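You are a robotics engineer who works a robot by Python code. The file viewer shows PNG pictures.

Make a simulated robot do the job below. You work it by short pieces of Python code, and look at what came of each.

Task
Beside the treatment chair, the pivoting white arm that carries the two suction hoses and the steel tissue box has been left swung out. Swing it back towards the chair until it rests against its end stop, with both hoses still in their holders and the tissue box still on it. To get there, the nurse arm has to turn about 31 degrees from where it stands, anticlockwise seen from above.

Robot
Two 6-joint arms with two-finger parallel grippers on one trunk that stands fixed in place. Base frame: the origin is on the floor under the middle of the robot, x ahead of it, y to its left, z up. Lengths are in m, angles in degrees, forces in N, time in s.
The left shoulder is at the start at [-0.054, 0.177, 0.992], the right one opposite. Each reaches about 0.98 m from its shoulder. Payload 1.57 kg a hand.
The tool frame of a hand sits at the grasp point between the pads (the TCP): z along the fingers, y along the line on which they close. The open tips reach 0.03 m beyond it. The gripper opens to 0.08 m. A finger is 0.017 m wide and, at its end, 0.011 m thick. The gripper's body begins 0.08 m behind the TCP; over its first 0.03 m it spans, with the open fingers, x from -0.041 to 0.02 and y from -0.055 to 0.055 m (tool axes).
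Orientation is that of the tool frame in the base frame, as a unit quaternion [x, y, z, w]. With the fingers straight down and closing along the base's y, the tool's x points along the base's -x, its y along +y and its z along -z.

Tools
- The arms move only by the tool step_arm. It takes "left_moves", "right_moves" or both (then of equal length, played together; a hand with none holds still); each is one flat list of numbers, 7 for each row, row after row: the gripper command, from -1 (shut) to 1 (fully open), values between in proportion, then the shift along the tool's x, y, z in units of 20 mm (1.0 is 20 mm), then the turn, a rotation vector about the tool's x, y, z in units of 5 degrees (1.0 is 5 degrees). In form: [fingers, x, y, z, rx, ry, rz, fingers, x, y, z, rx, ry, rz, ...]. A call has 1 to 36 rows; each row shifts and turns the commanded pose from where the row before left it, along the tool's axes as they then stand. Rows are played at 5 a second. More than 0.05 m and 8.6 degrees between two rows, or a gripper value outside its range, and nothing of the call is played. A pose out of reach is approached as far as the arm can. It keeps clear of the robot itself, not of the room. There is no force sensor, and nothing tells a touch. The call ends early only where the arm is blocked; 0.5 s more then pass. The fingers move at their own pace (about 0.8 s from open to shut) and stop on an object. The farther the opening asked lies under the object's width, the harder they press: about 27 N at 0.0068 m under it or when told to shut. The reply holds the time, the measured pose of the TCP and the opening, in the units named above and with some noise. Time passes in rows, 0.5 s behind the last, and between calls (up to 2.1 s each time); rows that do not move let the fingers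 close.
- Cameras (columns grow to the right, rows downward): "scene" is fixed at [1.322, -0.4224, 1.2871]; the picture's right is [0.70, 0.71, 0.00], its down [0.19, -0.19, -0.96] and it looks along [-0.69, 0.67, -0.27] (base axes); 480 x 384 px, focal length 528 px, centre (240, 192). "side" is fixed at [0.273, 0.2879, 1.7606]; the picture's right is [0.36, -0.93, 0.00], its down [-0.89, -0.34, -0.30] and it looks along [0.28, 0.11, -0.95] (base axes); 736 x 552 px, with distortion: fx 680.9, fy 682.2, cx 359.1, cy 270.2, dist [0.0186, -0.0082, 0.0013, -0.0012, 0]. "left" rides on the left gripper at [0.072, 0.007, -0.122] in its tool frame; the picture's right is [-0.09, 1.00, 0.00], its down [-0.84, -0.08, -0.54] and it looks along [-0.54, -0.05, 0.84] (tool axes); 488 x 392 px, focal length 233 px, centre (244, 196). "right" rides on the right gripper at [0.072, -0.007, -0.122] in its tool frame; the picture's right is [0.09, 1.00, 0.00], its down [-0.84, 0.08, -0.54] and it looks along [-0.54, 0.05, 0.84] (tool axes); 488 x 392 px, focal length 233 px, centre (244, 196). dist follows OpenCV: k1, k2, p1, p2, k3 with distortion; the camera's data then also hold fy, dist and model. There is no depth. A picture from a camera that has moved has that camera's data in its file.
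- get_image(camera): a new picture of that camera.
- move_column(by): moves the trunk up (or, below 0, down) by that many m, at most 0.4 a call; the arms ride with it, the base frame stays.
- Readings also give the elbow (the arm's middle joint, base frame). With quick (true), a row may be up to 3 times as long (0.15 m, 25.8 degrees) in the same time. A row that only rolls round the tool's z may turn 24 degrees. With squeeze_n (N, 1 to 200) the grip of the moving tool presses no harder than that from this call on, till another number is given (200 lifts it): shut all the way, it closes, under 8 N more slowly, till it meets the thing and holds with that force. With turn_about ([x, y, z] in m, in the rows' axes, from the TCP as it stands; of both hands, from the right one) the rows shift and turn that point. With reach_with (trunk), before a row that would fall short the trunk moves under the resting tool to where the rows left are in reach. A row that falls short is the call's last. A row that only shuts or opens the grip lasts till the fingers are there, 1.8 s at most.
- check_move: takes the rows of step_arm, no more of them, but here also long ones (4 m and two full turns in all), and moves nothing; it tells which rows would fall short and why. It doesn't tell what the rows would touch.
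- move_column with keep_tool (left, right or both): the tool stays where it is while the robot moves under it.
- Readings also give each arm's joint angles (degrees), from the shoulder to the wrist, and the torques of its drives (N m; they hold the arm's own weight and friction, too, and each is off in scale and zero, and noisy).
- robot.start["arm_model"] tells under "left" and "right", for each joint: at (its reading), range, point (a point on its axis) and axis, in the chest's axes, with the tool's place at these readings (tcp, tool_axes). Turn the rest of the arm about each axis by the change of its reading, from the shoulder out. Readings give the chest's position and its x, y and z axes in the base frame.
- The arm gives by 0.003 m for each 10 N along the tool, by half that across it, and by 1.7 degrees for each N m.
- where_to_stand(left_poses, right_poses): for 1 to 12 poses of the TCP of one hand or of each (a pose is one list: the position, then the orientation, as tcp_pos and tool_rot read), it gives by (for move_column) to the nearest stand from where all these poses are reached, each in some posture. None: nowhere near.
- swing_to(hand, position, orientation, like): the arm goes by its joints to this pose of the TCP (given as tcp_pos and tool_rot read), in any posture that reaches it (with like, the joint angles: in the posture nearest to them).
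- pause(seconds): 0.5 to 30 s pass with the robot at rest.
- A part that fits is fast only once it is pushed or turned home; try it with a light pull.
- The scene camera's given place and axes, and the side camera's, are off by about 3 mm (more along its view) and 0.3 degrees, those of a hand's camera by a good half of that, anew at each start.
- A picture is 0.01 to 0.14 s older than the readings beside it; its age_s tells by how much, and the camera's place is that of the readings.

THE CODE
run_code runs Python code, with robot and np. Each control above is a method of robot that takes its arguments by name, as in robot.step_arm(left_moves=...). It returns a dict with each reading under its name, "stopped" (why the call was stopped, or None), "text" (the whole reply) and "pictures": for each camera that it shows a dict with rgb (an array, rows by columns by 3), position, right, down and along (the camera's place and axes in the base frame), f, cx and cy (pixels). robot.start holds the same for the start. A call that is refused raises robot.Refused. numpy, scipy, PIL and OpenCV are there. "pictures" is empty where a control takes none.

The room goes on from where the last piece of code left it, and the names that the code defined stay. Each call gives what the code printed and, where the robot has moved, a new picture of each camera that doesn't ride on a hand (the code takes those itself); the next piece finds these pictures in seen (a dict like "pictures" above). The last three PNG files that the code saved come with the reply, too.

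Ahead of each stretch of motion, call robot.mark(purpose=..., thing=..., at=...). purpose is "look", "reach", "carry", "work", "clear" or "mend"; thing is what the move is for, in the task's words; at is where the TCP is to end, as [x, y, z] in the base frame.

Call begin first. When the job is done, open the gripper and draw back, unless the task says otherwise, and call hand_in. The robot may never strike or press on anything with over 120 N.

Request:
begin()

```text
The code runs in /workdir/runs/start0.
time_s: 0.0
left_tcp_pos: [0.3238, 0.4123, 1.0374]
left_tool_rot: [0.0, 1.0, 0.0, 0.0]
left_width: 0.08
left_joint angles: [34.9, -0.8, 0.0, 95.0, 4.7, 83.3, -35.2]
left_joint torques: [2.84, -12.55, 0.38, -7.0, 0.07, 0.31, -0.29]
left_elbow: [-0.0095, 0.1714, 1.3331]
right_tcp_pos: [0.5162, 0.035, 1.0092]
right_tool_rot: [0.0, 1.0, 0.001, 0.0]
right_width: 0.0799
right_joint angles: [-21.6, 26.7, 0.0, 88.5, -3.0, 82.4, 21.8]
right_joint torques: [-0.49, -19.72, -1.72, -8.97, -0.06, -0.11, -0.19]
right_elbow: [0.1306, -0.1202, 1.2747]
trunk travel left (down, up): [-0.275, 0.053]
chest position: [-0.0837, -0.0006, 0.9962]
chest axes: [[0.9899, 0.0004, -0.1418], [-0.0004, 1.0, 0.0], [0.1418, 0.0001, 0.9899]]
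at 0 s; pictures: scene, side
```

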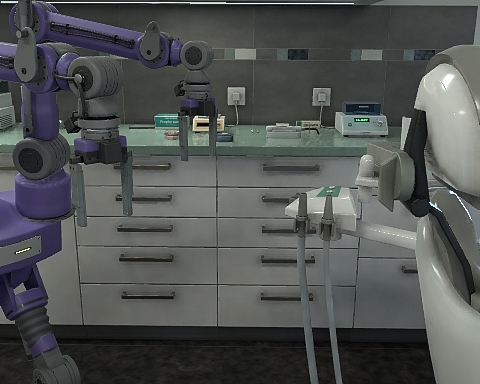

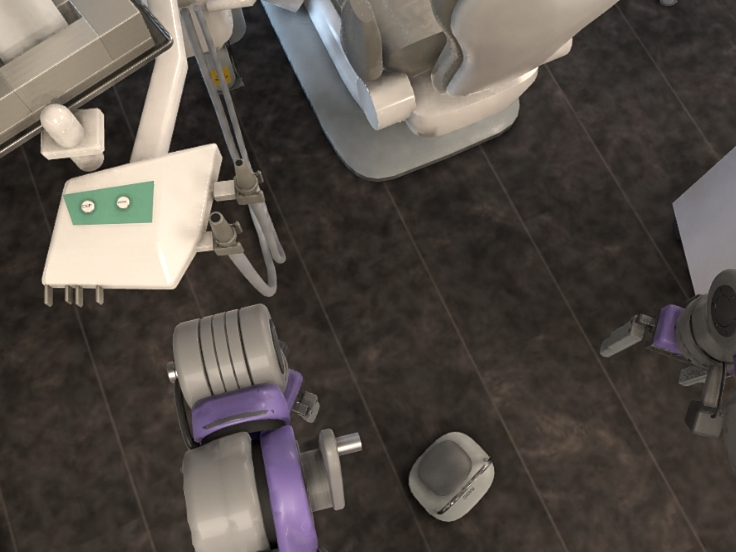

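```python
from PIL import Image
import numpy as np, cv2
print(robot.start.keys())
P={}
for c in ['scene','side','left','right']:
    r=robot.get_image(camera=c)
    p=r['pictures'][c]
    P[c]=p
    print(c,{k:(v if k!='rgb' else v.shape) for k,v in p.items()})
Image.fromarray(P['scene']['rgb']).resize((1440,1152),Image.LANCZOS).save('scene0.png')
Image.fromarray(P['side']['rgb']).resize((1472,1104),Image.LANCZOS).save('side0.png')
Image.fromarray(np.hstack([P['left']['rgb'],P['right']['rgb']])).resize((1952,784),Image.LANCZOS).save('hands0.png')
print(robot.start['arm_model'])
```

```text
dict_keys(['stopped', 'text', 'time_s', 'left_tcp_pos', 'left_tool_rot', 'left_width', 'left_joint angles', 'left_joint torques', 'left_elbow', 'right_tcp_pos', 'right_tool_rot', 'right_width', 'right_joint angles', 'right_joint torques', 'right_elbow', 'trunk travel left (down, up)', 'chest position', 'chest axes', 'pictures', 'arm_model'])
scene {'position': array([ 1.322 , -0.4224,  1.2871]), 'right': array([0.7005, 0.7136, 0.    ]), 'down': array([ 0.1925, -0.189 , -0.9629]), 'along': array([-0.6871,  0.6746, -0.2698]), 'f': 527.5, 'cx': 240.0, 'cy': 192.0, 'age_s': 0.028, 'rgb': (384, 480, 3)}
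side {'position': array([0.273 , 0.2879, 1.7606]), 'right': array([ 0.3608, -0.9326,  0.    ]), 'down': array([-0.8887, -0.3438, -0.3033]), 'along': array([ 0.2829,  0.1095, -0.9529]), 'f': 680.9, 'cx': 359.1, 'cy': 270.2, 'fy': 682.2, 'dist': array([ 0.0186, -0.0082,  0.0013, -0.0012,  0.    ]), 'model': 'radial', 'age_s': 0.02, 'rgb': (552, 736, 3)}
left {'position': array([0.2511, 0.4193, 1.1592]), 'right': array([ 9.070e-02,  9.958e-01, -4.000e-04]), 'down': array([ 0.8376, -0.0761,  0.541 ]), 'along': array([ 0.5388, -0.0495, -0.841 ]), 'f': 232.6, 'cx': 244.0, 'cy': 196.0, 'age_s': 0.043, 'rgb': (392, 488, 3)}
right {'position': array([0.4451, 0.0275, 1.1304]), 'right': array([-9.340e-02,  9.956e-01, -1.000e-04]), 'down': array([0.8363, 0.0786, 0.5426]), 'along': array([ 0.5403,  0.0506, -0.84  ]), 'f': 232.6, 'cx': 244.0, 'cy': 196.0, 'age_s': 0.022, 'rgb': (392, 488, 3)}
{'left': {'at': [34.93, -0.79, 0.0, 94.99, 4.69, 83.32, -35.18], 'range': [[-129.0, 129.0], [-52.0, 84.0], [0.0, 0.0], [28.0, 167.0], [-164.0, 164.0], [-115.0, 115.0], [-172.0, 172.0]], 'point': [[0.03, 0.1766, -0.1619], [0.03, 0.1766, 0.0], [0.0288, 0.1757, 0.103], [0.0261, 0.1738, 0.3432], [0.2849, 0.3545, 0.3156], [0.3668, 0.4118, 0.3156], [0.3761, 0.4118, 0.2513]], 'axis': [[0.0, 0.0, 1.0], [0.0, 0.0, 0.0], [0.0, 0.0, 0.0], [0.0, 0.0, 0.0], [-0.8198, -0.5726, 0.0], [-0.5707, 0.8171, -0.0818], [-0.1419, 0.0, 0.9899]], 'slides': [False, False, False, False, False, False, False], 'tcp': [0.398, 0.4118, 0.0979], 'tool_axes': [[-0.9899, -0.0005, -0.1419], [-0.0005, 1.0, -0.0001], [0.1419, 0.0, -0.9899]]}, 'right': {'at': [-21.61, 26.66, 0.0, 88.46, -3.03, 82.38, 21.8], 'range': [[-129.0, 129.0], [-52.0, 84.0], [0.0, 0.0], [28.0, 167.0], [-164.0, 164.0], [-115.0, 115.0], [-172.0, 172.0]], 'point':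 [[0.03, -0.1766, -0.1619], [0.03, -0.1766, 0.0], [0.073, -0.1595, 0.092], [0.1732, -0.1198, 0.3067], [0.4676, -0.0032, 0.3152], [0.5606, 0.0336, 0.3152], [0.5699, 0.0336, 0.2509]], 'axis': [[0.0, 0.0, -1.0], [0.0, 0.0, 0.0], [0.0, 0.0, 0.0], [0.0, 0.0, 0.0], [0.9297, 0.3683, 0.0], [-0.3678, 0.9284, -0.0529], [0.1425, 0.0001, -0.9898]], 'slides': [False, False, False, False, False, False, False], 'tcp': [0.5919, 0.0336, 0.0975], 'tool_axes': [[-0.9898, -0.0002, -0.1425], [-0.0002, 1.0, 0.0], [0.1425, 0.0001, -0.9898]]}}
at 0 s; pictures: scene0.png, side0.png, hands0.png
```

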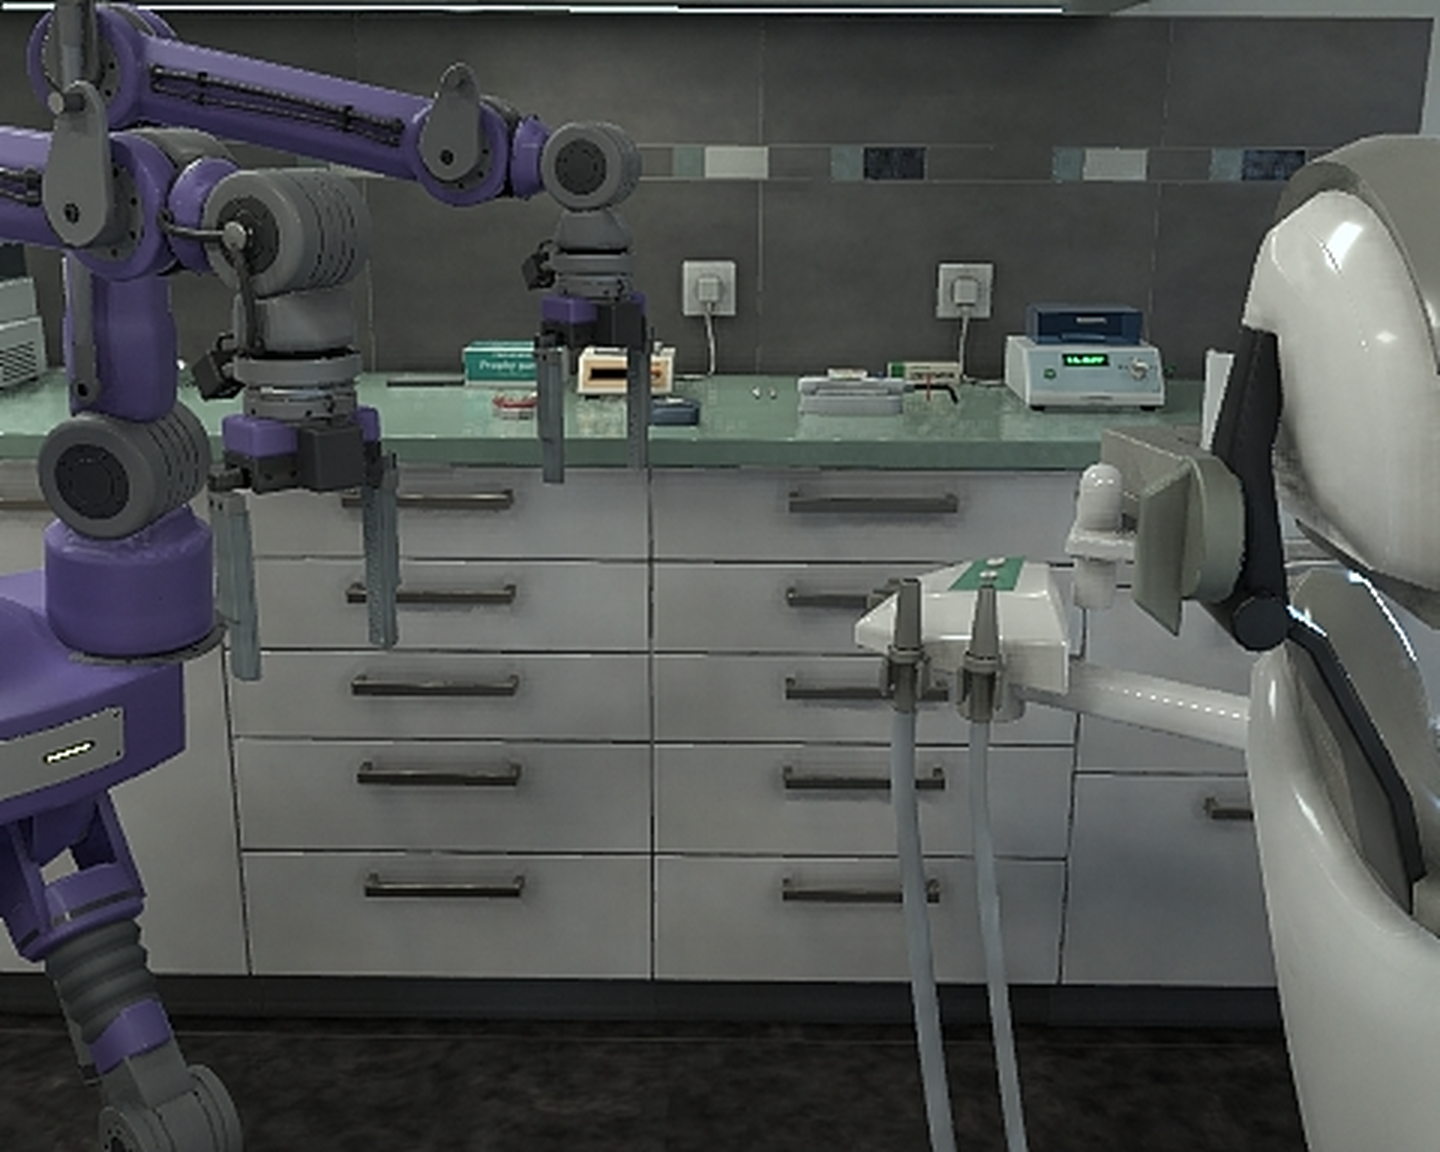

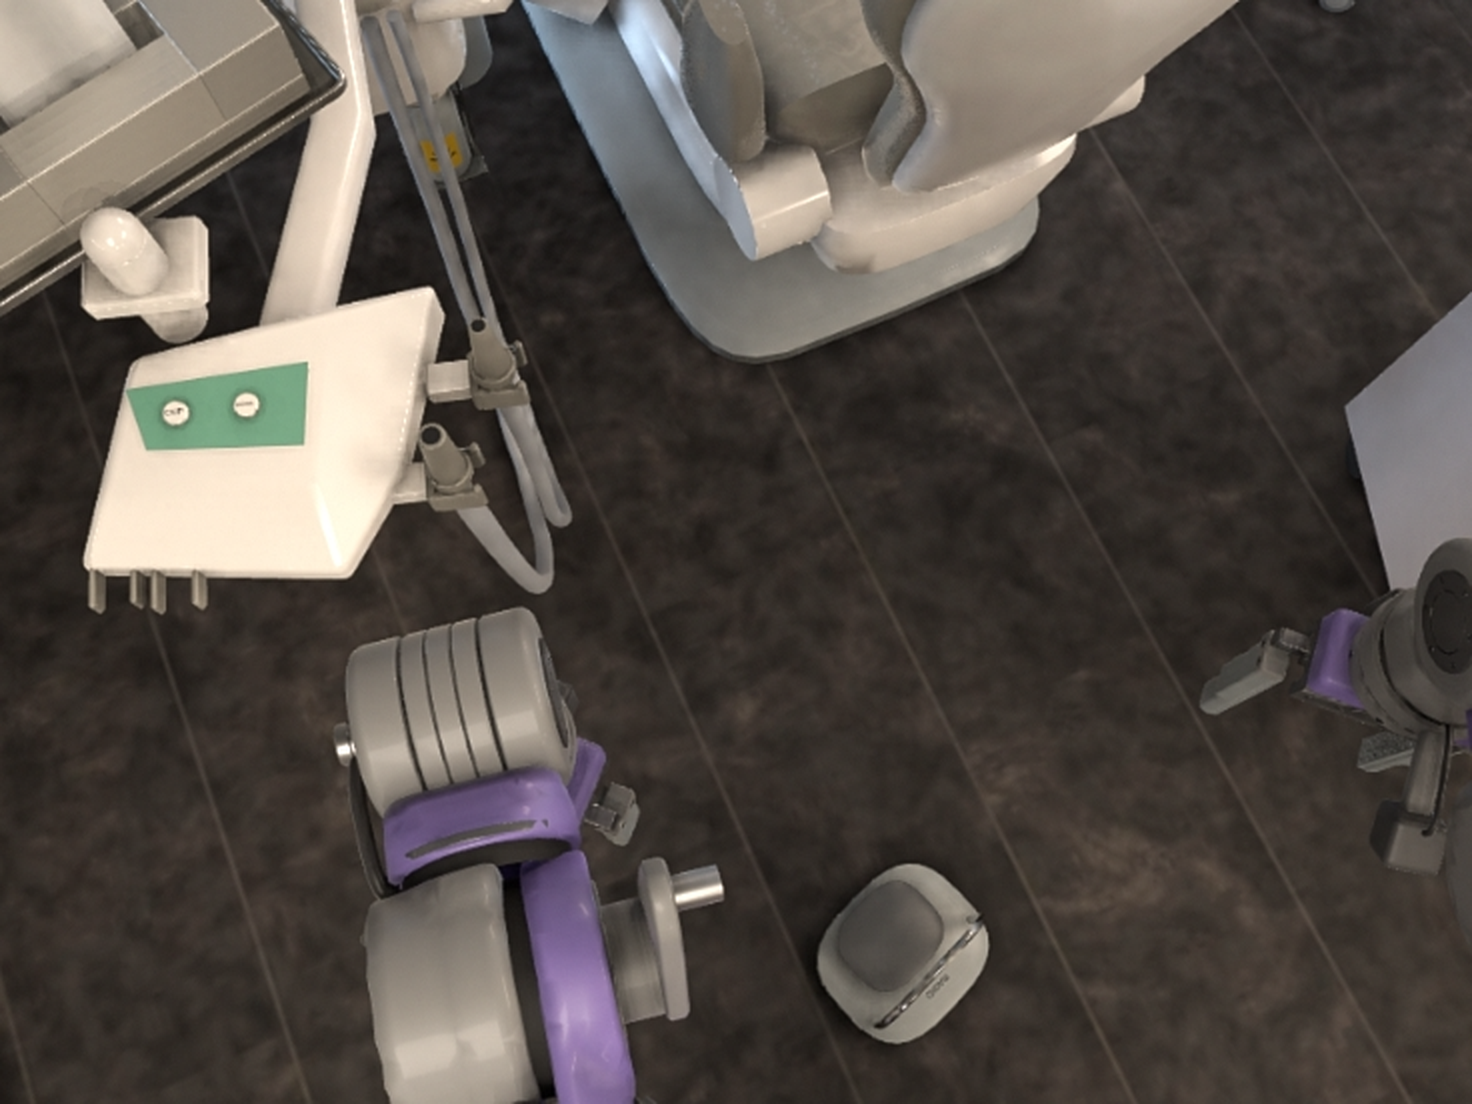

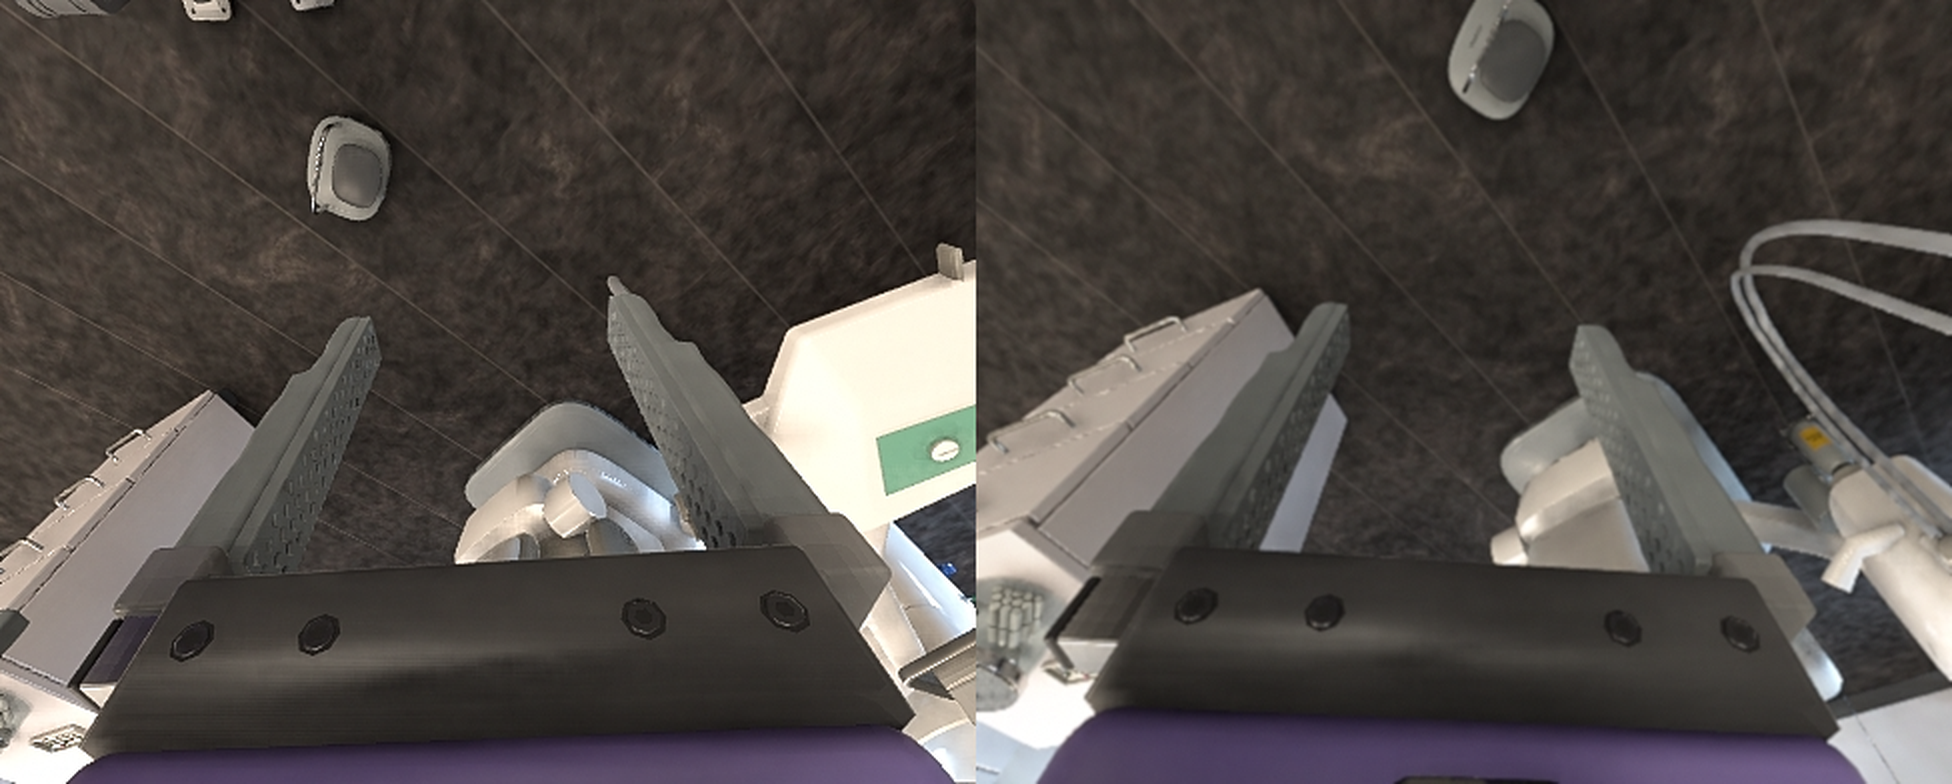

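```python
def ray(p,u,v):
    if 'dist' in p and p.get('dist') is not None:
        K=np.array([[p['f'],0,p['cx']],[0,p.get('fy',p['f']),p['cy']],[0,0,1]])
        x,y=cv2.undistortPoints(np.array([[[u,v]]],float),K,np.array(p['dist'],float))[0,0]
    else:
        x=(u-p['cx'])/p['f'];y=(v-p['cy'])/p['f']
    d=np.array(p['along'])+x*np.array(p['right'])+y*np.array(p['down'])
    return np.array(p['position']),d/np.linalg.norm(d)
def proj(p,X):
    d=np.array(X,float)-p['position']
    c=np.array([d@p['right'],d@p['down'],d@p['along']])
    if 'dist' in p and p.get('dist') is not None:
        K=np.array([[p['f'],0,p['cx']],[0,p.get('fy',p['f']),p['cy']],[0,0,1]])
        return cv2.projectPoints(c[None],np.zeros(3),np.zeros(3),K,np.array(p['dist'],float))[0][0,0]
    return np.array([p['cx']+p['f']*c[0]/c[2],p['cy']+p['f']*c[1]/c[2]])
def tri(*obs):
    A=np.zeros((3,3));b=np.zeros(3);rs=[]
    for p,u,v in obs:
        o,d=ray(p,u,v);M=np.eye(3)-np.outer(d,d);A+=M;b+=M@o;rs.append((o,M))
    X=np.linalg.solve(A,b)
    return X.round(4),[round(float(np.linalg.norm(M@(X-o))),4) for o,M in rs]
def onz(p,u,v,z):
    o,d=ray(p,u,v);return (o+d*(z-o[2])/d[2]).round(4)
def crop(p,x0,y0,x1,y1,s,name,grid=10):
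    im=Image.fromarray(p['rgb'][y0:y1,x0:x1]).resize(((x1-x0)*s,(y1-y0)*s),Image.BICUBIC)
    a=np.array(im).copy()
    if grid:
        for x in range((x0//grid+1)*grid,x1,grid):
            X=int((x-x0+.5)*s);cv2.line(a,(X,0),(X,8),(255,255,0),1)
            if x%(2*grid)==0: cv2.putText(a,str(x),(X-14,22),0,.45,(255,255,0),1)
        for y in range((y0//grid+1)*grid,y1,grid):
            Y=int((y-y0+.5)*s);cv2.line(a,(0,Y),(8,Y),(255,255,0),1)
            if y%(2*grid)==0: cv2.putText(a,str(y),(10,Y+5),0,.45,(255,255,0),1)
    Image.fromarray(a).save(name)
crop(P['scene'],270,100,450,270,7,'c1.png')
crop(P['side'],0,0,300,320,4,'c2.png')
S=P['side'];C=P['scene']
s2=lambda u,v:(S,u/2-.25,v/2-.25)
c3=lambda u,v:(C,u/3-.33,v/3-.33)
for n,a,b in [('b1',(176,413),(995,563)),('b2',(246,405),(988,576)),('noz far',(478,325),(986,588)),('noz near',(432,434),(909,581)),('knob',(108,232),(1100,468)),('corner near right',(348,575),(858,625)),('corner far right',(432,290),(1052,600))]:
    print(n,tri(s2(*a),c3(*b)))
```

```text
b1 (array([0.4803, 0.7643, 0.8997]), [0.0003, 0.0003])
b2 (array([0.5028, 0.7228, 0.8996]), [0.0003, 0.0003])
noz far (array([0.5999, 0.5863, 0.9361]), [0.0011, 0.0011])
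noz near (array([0.521 , 0.586 , 0.9258]), [0.0007, 0.0007])
knob (array([0.5542, 0.8127, 0.9932]), [0.0017, 0.0017])
corner near right (array([0.4287, 0.6242, 0.8565]), [0.0035, 0.0035])
corner far right (array([0.6241, 0.6372, 0.9181]), [0.0039, 0.0039])
at 0 s; pictures: c1.png, c2.png
```

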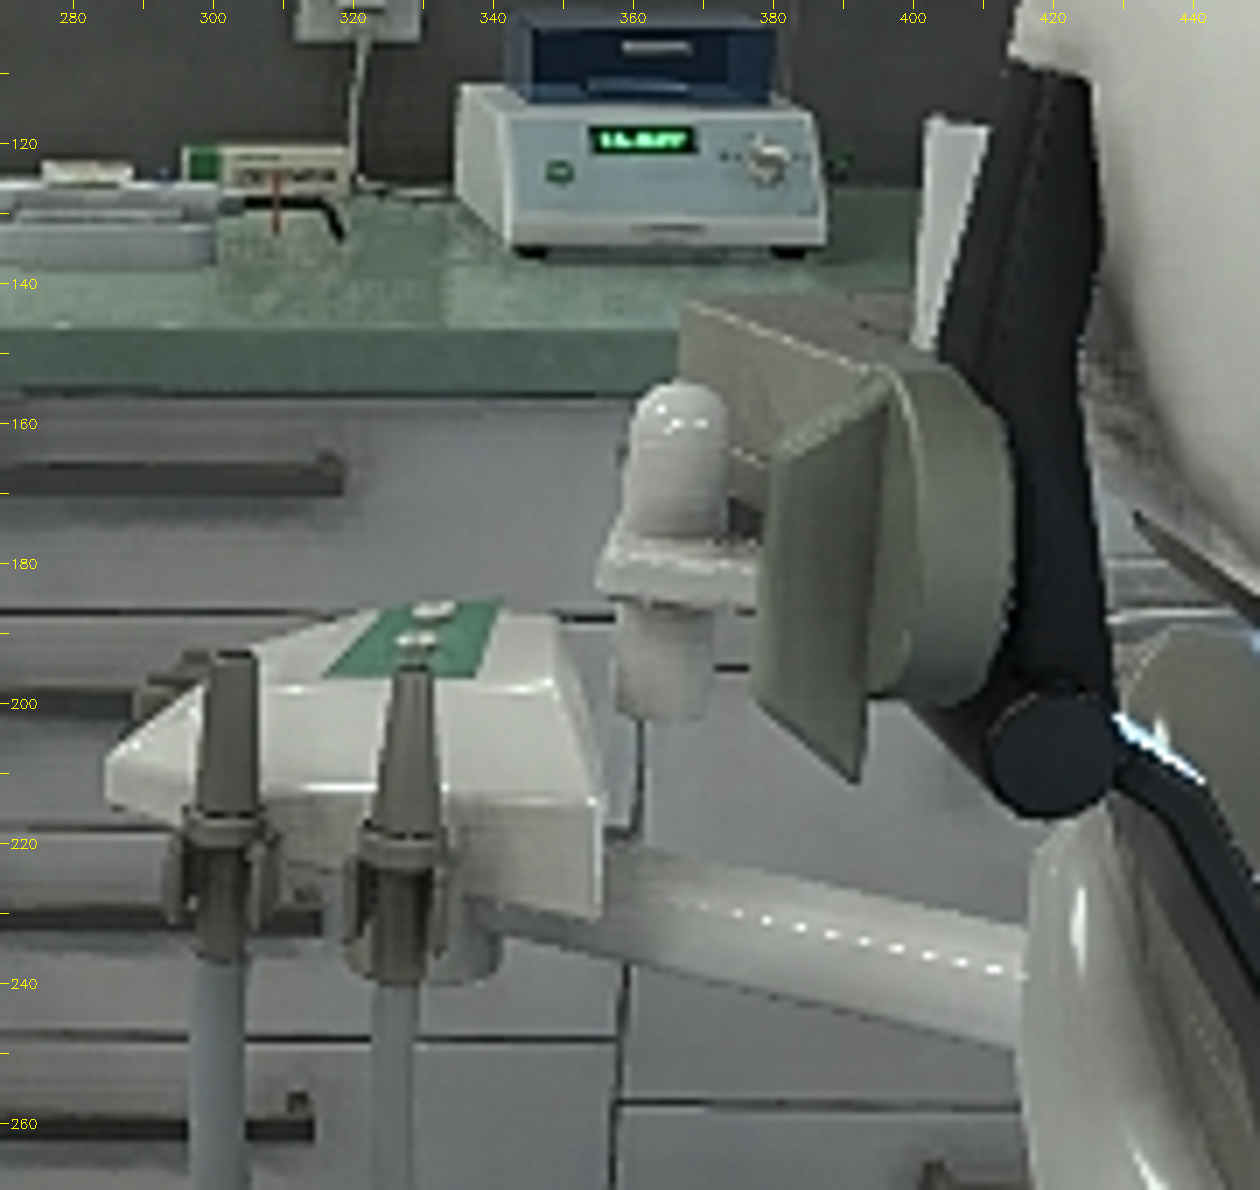

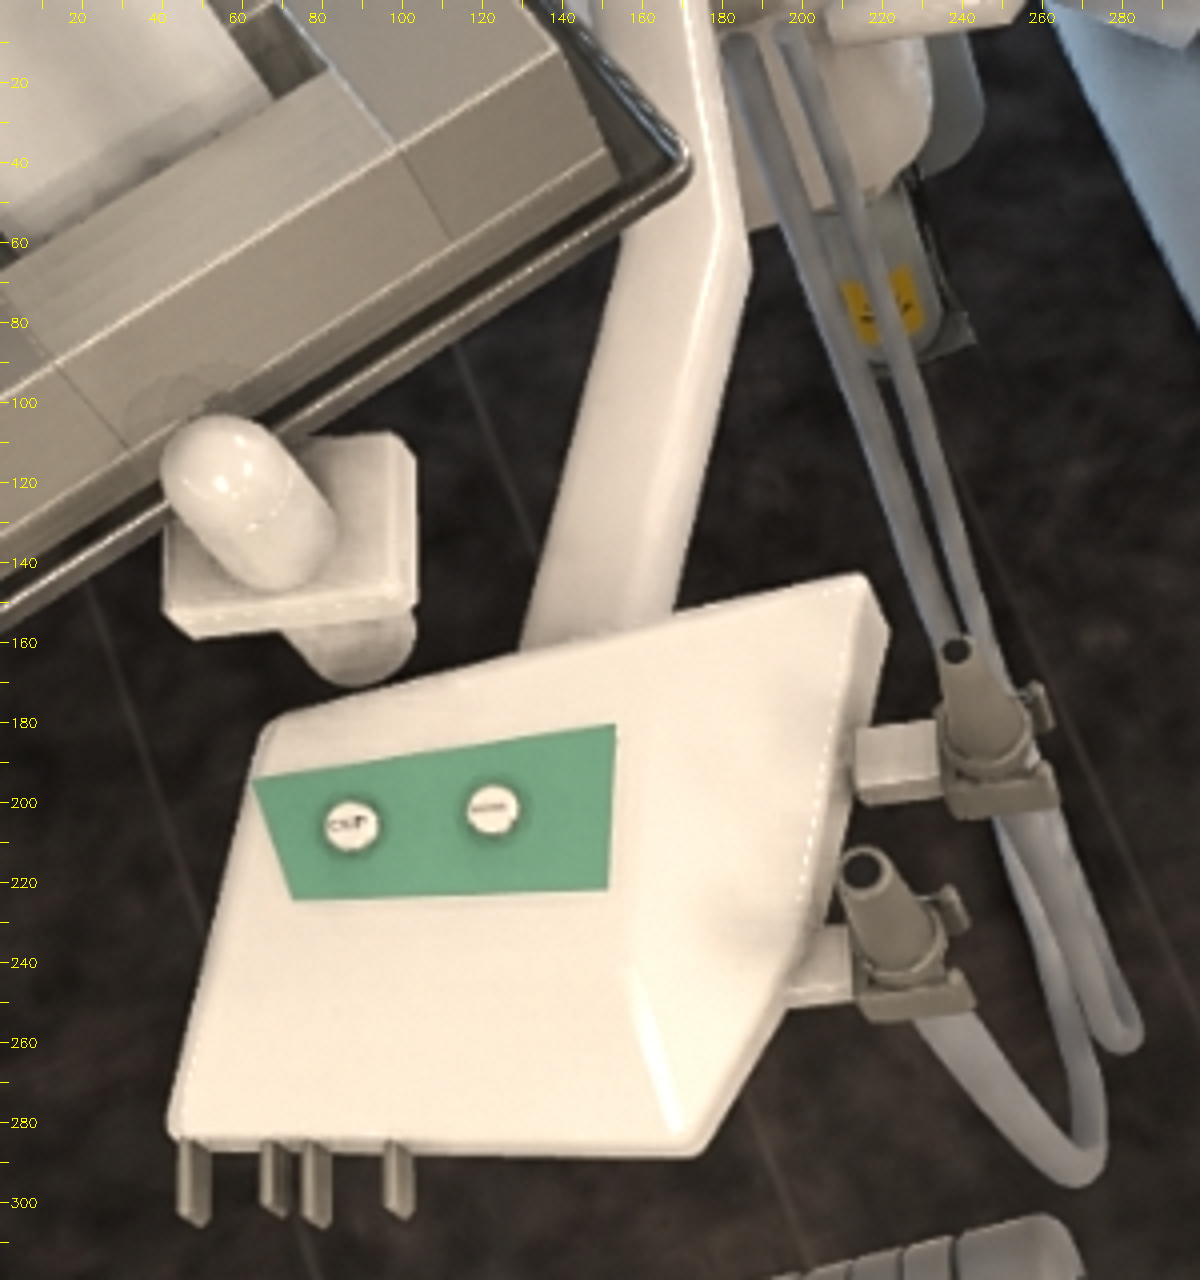

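```python
def T(n,a,b): 
    r=tri((S,*a),(C,*b));print(n,r);return r[0]
T('g far left',(63,194),(341,185));T('g far right',(153,180.5),(337,196));T('g near right',(151,221.5),(316,196));T('g near left',(73,224),(324,187))
T('far right top',(214,144),(354.5,213.5));T('far right bottom',(221.5,158),(354.5,230))
T('near right top',(172,287),(285,208))
T('far left top',(67,181),(348,187))
T('prong left tip',(48,304),(289,196))
T('prong 4 tip',(99,303),(289,199))
T('post bottom',(87,160),(364.5,201))
T('post top',(55,115),(367,155))
T('block near right corner top',(102,149),(355,181))
T('block near right corner top',(102,149),(378,181))
T('box corner',(138,11),(396,153))
T('box corner',(138,11),(368,143))
for z in [0.84,0.86,0.88,0.9]:
    print(z,[onz(S,*uv,z)[:2] for uv in [(43,281),(66,183),(55,230),(48,305)]])
# beam
for uv in [(149,158),(171,62),(165,0)]:
    print(uv,[ (onz(S,*uv,z)[:2].round(3).tolist(),proj(C,onz(S,*uv,z)).round().tolist()) for z in [0.7,0.74,0.78,0.82]])
crop(P['left'],300,100,488,392,4,'c1.png')
crop(P['right'],340,90,488,392,4,'c2.png')
crop(P['scene'],340,30,480,384,3,'c3.png')
```

```text
g far left (array([0.4845, 0.8045, 0.8996]), [0.0001, 0.0001])
g far right (array([0.5465, 0.6983, 0.9012]), [0.0002, 0.0002])
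g near right (array([0.4931, 0.6773, 0.8942]), [0.0003, 0.0003])
g near left (array([0.4504, 0.7726, 0.8939]), [0.0016, 0.0016])
far right top (array([0.6345, 0.6503, 0.8841]), [0.0006, 0.0006])
far right bottom (array([0.6365, 0.6493, 0.8409]), [0.0009, 0.0009])
near right top (array([0.4271, 0.6254, 0.8565]), [0.002, 0.002])
far left top (array([0.5045, 0.8106, 0.8965]), [0.0002, 0.0002])
prong left tip (array([0.3373, 0.7654, 0.8487]), [0.0103, 0.0103])
prong 4 tip (array([0.3708, 0.7093, 0.8531]), [0.0014, 0.0014])
post bottom (array([0.554 , 0.8206, 0.863 ]), [0.0006, 0.0006])
post top (array([0.5559, 0.8115, 0.9949]), [0.0027, 0.0027])
block near right corner top (array([0.5538, 0.7684, 0.9309]), [0.0005, 0.0005])
block near right corner top (array([0.5804, 0.7987, 0.917 ]), [0.0257, 0.0257])
box corner (array([0.6931, 0.742 , 1.0397]), [0.0127, 0.0127])
box corner (array([0.654 , 0.7016, 1.0763]), [0.0308, 0.0308])
0.84 [array([0.3716, 0.8021]), array([0.5164, 0.8447]), array([0.4452, 0.8238]), array([0.3434, 0.7785])]
0.86 [array([0.3694, 0.7909]), array([0.5111, 0.8326]), array([0.4415, 0.8121]), array([0.3419, 0.7679])]
0.88 [array([0.3673, 0.7797]), array([0.5058, 0.8205]), array([0.4377, 0.8005]), array([0.3403, 0.7572])]
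0.9 [array([0.3651, 0.7686]), array([0.5005, 0.8084]), array([0.434 , 0.7888]), array([0.3388, 0.7465])]
(149, 158) [([0.646, 0.82], [389.0, 264.0]), ([0.632, 0.8], [382.0, 251.0]), ([0.618, 0.78], [374.0, 238.0]), ([0.604, 0.76], [367.0, 225.0])]
(171, 62) [([0.833, 0.868], [464.0, 280.0]), ([0.812, 0.846], [453.0, 266.0]), ([0.791, 0.825], [443.0, 251.0]), ([0.77, 0.803], [433.0, 236.0])]
(165, 0) [([0.95, 0.937], [521.0, 286.0]), ([0.924, 0.913], [509.0, 271.0]), ([0.899, 0.888], [497.0, 256.0]), ([0.873, 0.864], [484.0, 241.0])]
at 0 s; pictures: c1.png, c2.png, c3.png
```

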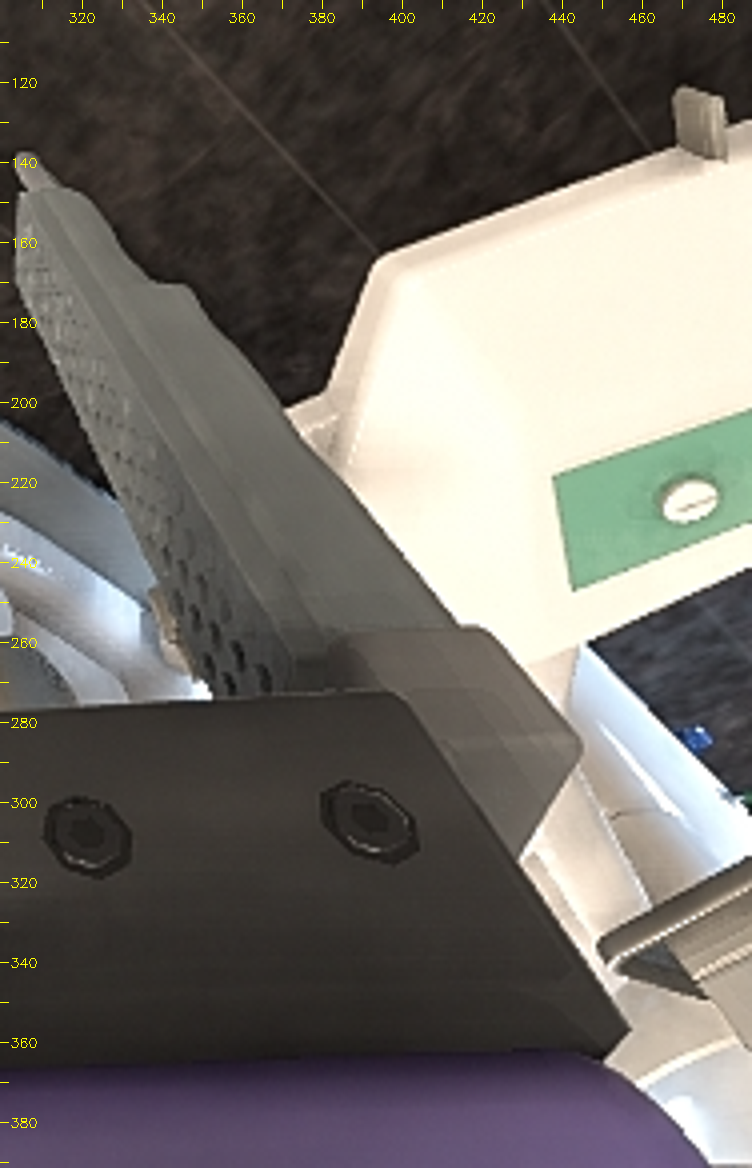

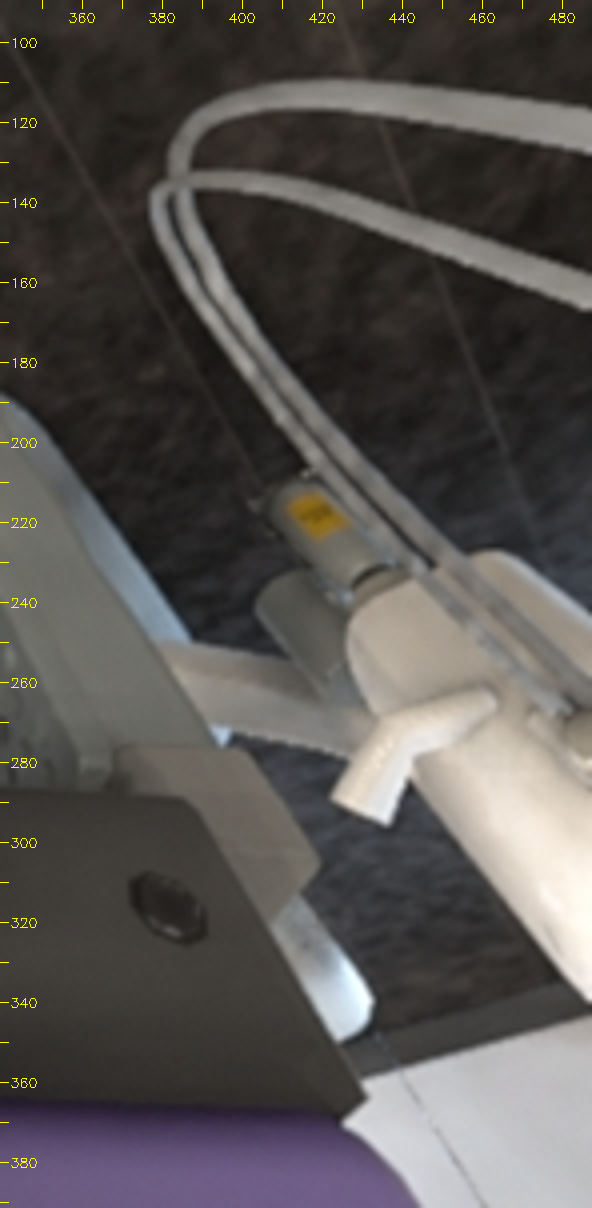

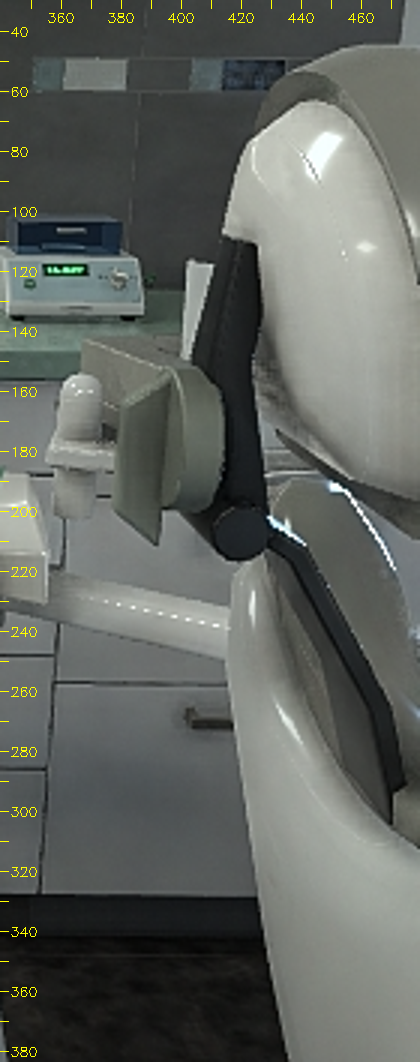

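```python
from scipy.spatial.transform import Rotation as R, Slerp
def plane(p,a,b):
    o,d1=ray(p,*a);_,d2=ray(p,*b);n=np.cross(d1,d2);return o,n/np.linalg.norm(n)
def hit(p,uv,pl):
    o,d=ray(p,*uv);return (o+d*((pl[0]-o)@pl[1])/(d@pl[1])).round(4)
pl=plane(S,(0,99),(138,11))
print('box top edge',hit(C,(368.5,143),pl),hit(C,(394,152),pl))
pl=plane(S,(0,151),(171,43))
print('tray rim', hit(C,(374,164.5),pl),hit(C,(379,166),pl))
for z in [0.94,0.96,0.98]: print(z,onz(S,0,156,z),onz(S,171,43,z))
pl=plane(S,(43,281),(66,183))
for uv in [(348,187),(322,187),(312,190),(305,192.5),(298,197)]: print('left edge',uv,hit(C,uv,pl))
pl=plane(S,(45,285),(172,288))
L=P['left']
for uv in [(395,162),(430,149),(466,136),(487,129)]: print('front edge',hit(L,uv,pl))
print('prong',tri((S,99,302),(L,474,124)),tri((S,99,286),(L,477,137)))
print('b2',tri((S,122.7,202),(L,471.5,224)))

def toolR(az,tilt):
    # fingers tilted from straight down by tilt toward azimuth az; y horizontal
    a=np.radians(az);t=np.radians(tilt)
    z=np.array([np.cos(a)*np.sin(t),np.sin(a)*np.sin(t),-np.cos(t)])
    y=np.array([-np.sin(a),np.cos(a),0]);x=np.cross(y,z)
    return R.from_matrix(np.c_[x,y,z])
def rows_from(p0,r0,poses,grips):
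    out=[];p=np.array(p0,float);r=r0
    for (q,s),g in zip(poses,grips):
        d=r.inv().apply(np.array(q)-p)/0.02
        w=np.degrees((r.inv()*s).as_rotvec())/5
        out+=[float(g),*map(float,d),*map(float,w)]
        p=np.array(q,float);r=s
    return out
p0=np.array(robot.start['left_tcp_pos']);r0=R.from_quat(robot.start['left_tool_rot'])
for az in [12,25]:
  for tilt in [15,25,35,45]:
    rr=robot.check_move(left_moves=rows_from(p0,r0,[((0.39,0.85,0.95),toolR(az,tilt)),((0.425,0.845,0.86),toolR(az,tilt))],[-1,-1]))
    print(az,tilt,rr['text'])
```

```text
box top edge [0.5164 0.8833 1.0152] [0.6355 0.8164 1.0154]
tray rim [0.5853 0.806  0.9755] [0.611  0.7884 0.9784]
0.94 [0.4932 0.8841 0.94  ] [0.7342 0.7505 0.94  ]
0.96 [0.4878 0.8696 0.96  ] [0.723  0.7393 0.96  ]
0.98 [0.4824 0.8551 0.98  ] [0.7117 0.728  0.98  ]
left edge (348, 187) [0.5037 0.8114 0.8961]
left edge (322, 187) [0.4254 0.7947 0.8841]
left edge (312, 190) [0.3908 0.7927 0.8686]
left edge (305, 192.5) [0.3654 0.7919 0.8559]
left edge (298, 197) [0.3369 0.7943 0.8354]
front edge [0.4284 0.6462 0.8158]
front edge [0.4111 0.6952 0.8151]
front edge [0.3943 0.7415 0.8159]
front edge [0.3851 0.7651 0.8187]
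prong (array([0.3684, 0.7134, 0.8474]), [0.0038, 0.0038]) (array([0.3882, 0.7252, 0.8467]), [0.0048, 0.0048])
b2 (array([0.5025, 0.7293, 0.8934]), [0.0037, 0.0037])
12 15 left hand would fall short: row 1, 2 (row 1: the arm is stretched; short by 0.041 m and 2.0 degrees; no clear posture reaches the last pose from here; it does with the tool turned by [24.0, -16.0, 5.0] degrees about the base axes; with reach_with the robot looks for a place from which the rows are in reach)
12 25 left hand would fall short: row 1 (row 1: the arm is stretched; short by 0.004 m and 0.0 degrees; another posture of the arm reaches the last pose; with reach_with the robot looks for a place from which the rows are in reach)
12 35 every row is in reach
12 45 every row is in reach
25 15 left hand would fall short: row 1, 2 (row 1: the arm is stretched; short by 0.031 m and 2.0 degrees; the last pose is in reach with the trunk moved by 0.05 m; with reach_with the robot looks for a place from which the rows are in reach)
25 25 every row is in reach
25 35 every row is in reach
25 45 every row is in reach
at 0 s; pictures: scene, side
```

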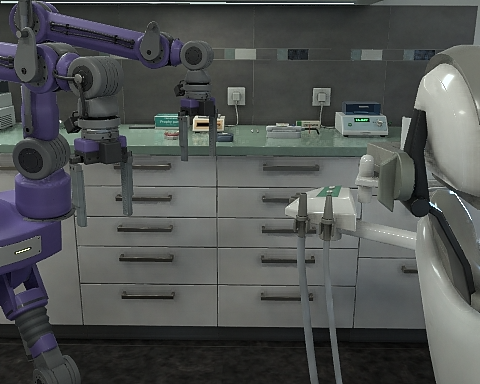

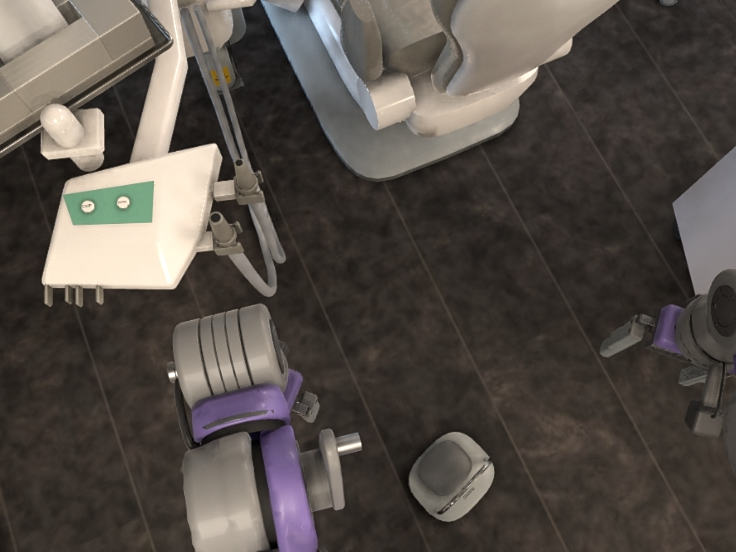

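```python
def ease(n):
    t=np.arange(1,n+1)/n
    return t*t*(3-2*t)
cmd_p,cmd_r=p0.copy(),r0
def go(poses,grips,**kw):
    global cmd_p,cmd_r,last
    rr=robot.step_arm(left_moves=rows_from(cmd_p,cmd_r,poses,grips),**kw)
    cmd_p,cmd_r=np.array(poses[-1][0],float),poses[-1][1]
    last=rr
    e=np.array(rr['left_tcp_pos'])-cmd_p
    er=np.degrees((R.from_quat(rr['left_tool_rot'])*cmd_r.inv()).as_rotvec())
    print('stopped',rr['stopped'],'t',rr['time_s'],'tcp',rr['left_tcp_pos'],'err mm',(e*1000).round(1),'rot',er.round(2),'w',rr['left_width'])
    print(' q',rr['left_joint angles'],'tau',rr['left_joint torques'],'chest',rr['chest position'])
    return rr
def line(pa,ra,pb,rb,n):
    sl=Slerp([0,1],R.concatenate([ra,rb]))
    return [(np.array(pa)+(np.array(pb)-np.array(pa))*s,sl(s)) for s in ease(n)]
def snap(cams=('scene','side','left')):
    return {c:robot.get_image(camera=c)['pictures'][c] for c in cams}
pre=np.array([0.385,0.845,0.945]);Rp=toolR(14,33)
poses=line(p0,r0,pre,Rp,18)
grips=np.linspace(0.7,-1,7).tolist()+[-1]*11
ck=robot.check_move(left_moves=rows_from(p0,r0,poses,grips));print(ck['text'])
if 'every row' in ck['text']:
    robot.mark(purpose='reach',thing='nurse arm',at=[0.428,0.83,0.862])
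    go(poses,grips)
    P1=snap()
    Image.fromarray(P1['left']['rgb']).resize((1464,1176),Image.BICUBIC).save('c1.png')
```

```text
every row is in reach
stopped None t 4.0 tcp [0.3842, 0.8451, 0.9447] err mm [-0.8  0.1 -0.3] rot [ 0.06  0.12 -0.08] w 0.0005
 q [64.9, 57.6, 0.0, 90.5, 34.8, 67.0, -57.7] tau [5.36, -27.67, 0.38, -6.99, 0.52, 0.0, -0.35] chest [-0.0837, -0.0007, 0.9962]
at 4 s; pictures: scene, side, c1.png
```

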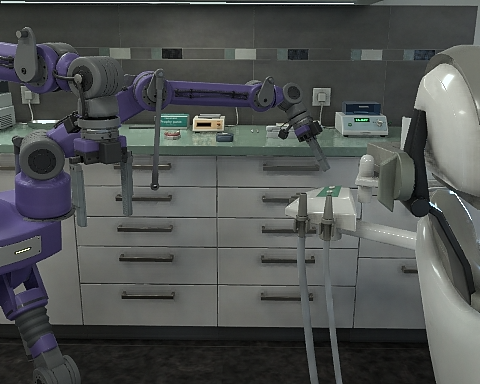

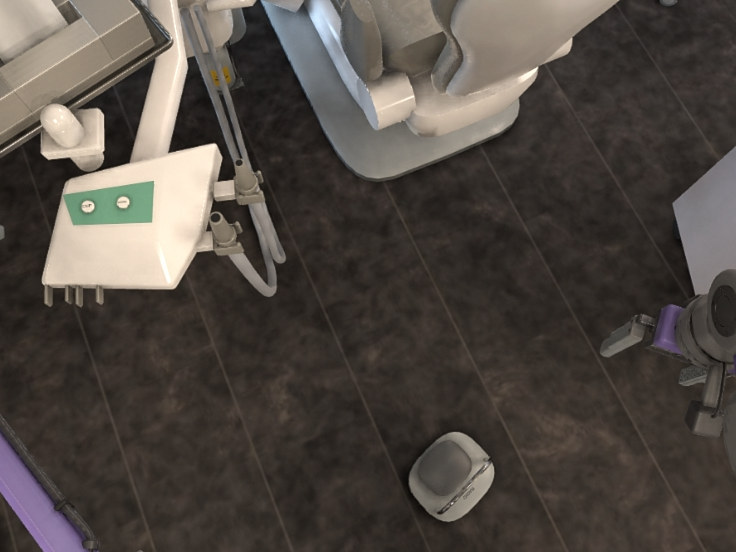

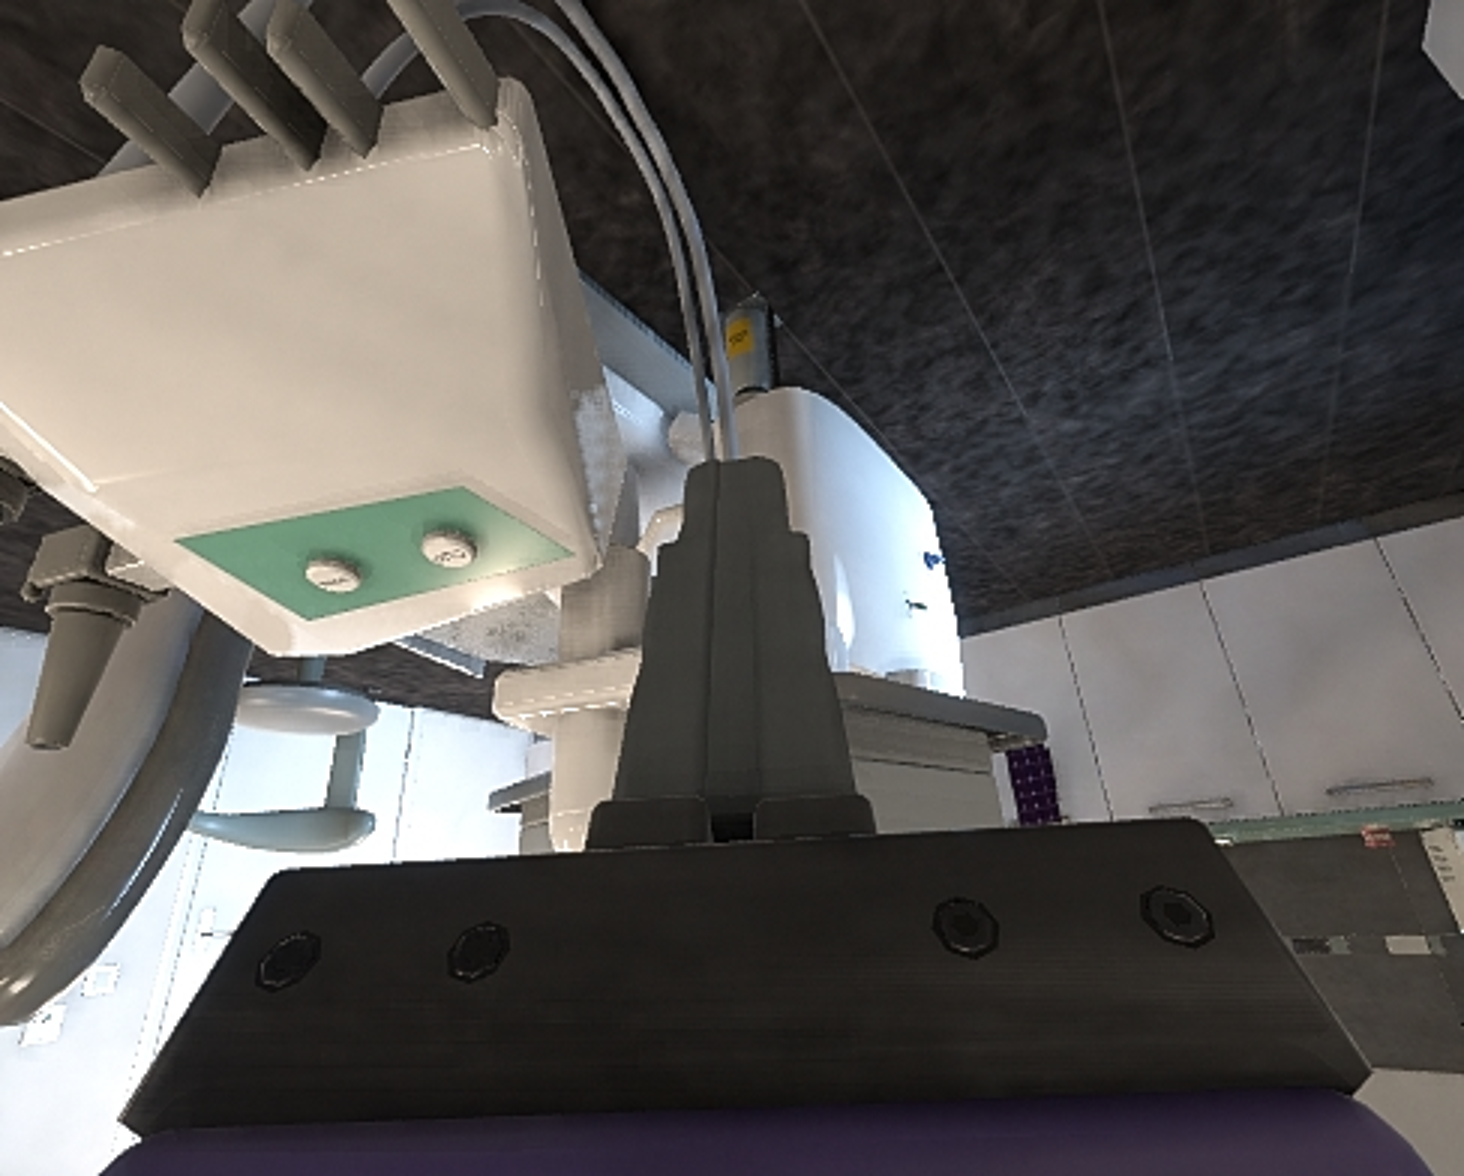

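```python
L=P1['left']
l3=lambda u,v:(L,u/3-.33,v/3-.33)
print('b1',tri((S,87.7,206),l3(449,549),(C,331.3,187)))
print('b2',tri((S,122.7,202),l3(332,573),(C,329,191.5)))
print('g far left',tri((S,63,194),l3(575,553)))
print('g near left',tri((S,73,224),l3(463,488)))
print('front left top',tri((S,44,281),l3(497,148)))
print('back left top',tri((S,67,181),l3(597,565)))
print('prong1 tip',tri((S,48,303),l3(400,-10)),'prong4 tip',tri((S,99,302),l3(97,80)))
pl=plane(S,(42.5,281),(65,183))
for uv in [(520,150),(540,290),(570,440),(598,560)]: print('top edge',hit(L,l3(*uv)[1:],pl))
# vertical face assumption
a=np.array([0.368,0.792,0]);b=np.array([0.505,0.813,0]);n=np.cross(b-a,[0,0,1]);n/=np.linalg.norm(n)
for uv in [(520,85),(575,260),(605,385),(626,460)]: print('bottom edge',hit(L,l3(*uv)[1:],(a,n)))
# tray corner
pl=plane(S,(0,153),(171,45))
print('tray corner',hit(L,l3(1040,725)[1:],pl), 'right corner',tri((S,171,42),l3(490,803)))
Image.fromarray(L['rgb'][::-1,::-1][100:392,150:400]).resize((1000,1168),Image.BICUBIC).save('c1.png')
print(robot.start['text'][:50])
```

```text
b1 (array([0.4793, 0.7668, 0.8974]), [0.0023, 0.0027, 0.0025])
b2 (array([0.5018, 0.7245, 0.897 ]), [0.0021, 0.0029, 0.0023])
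g far left (array([0.4863, 0.8087, 0.8915]), [0.0006, 0.0006])
g near left (array([0.4524, 0.7765, 0.8879]), [0.0008, 0.0008])
front left top (array([0.3701, 0.7945, 0.8495]), [0.0013, 0.0013])
back left top (array([0.5071, 0.8162, 0.8858]), [0.0009, 0.0009])
prong1 tip (array([0.3452, 0.7785, 0.8418]), [0.0007, 0.0007]) prong4 tip (array([0.3709, 0.7127, 0.8427]), [0.0015, 0.0015])
top edge [0.3702 0.7986 0.8473]
top edge [0.3996 0.8013 0.8588]
top edge [0.4449 0.8076 0.8727]
top edge [0.4988 0.816  0.8873]
bottom edge [0.382  0.7942 0.8033]
bottom edge [0.4536 0.8051 0.7841]
bottom edge [0.5252 0.8161 0.7814]
bottom edge [0.601  0.8277 0.7703]
tray corner [0.3968 0.9134 0.9757] right corner (array([0.7341, 0.7492, 0.9421]), [0.0008, 0.0008])
time_s: 0.0
left_tcp_pos: [0.3238, 0.4123, 1.0374]
at 4 s; pictures: c1.png
```

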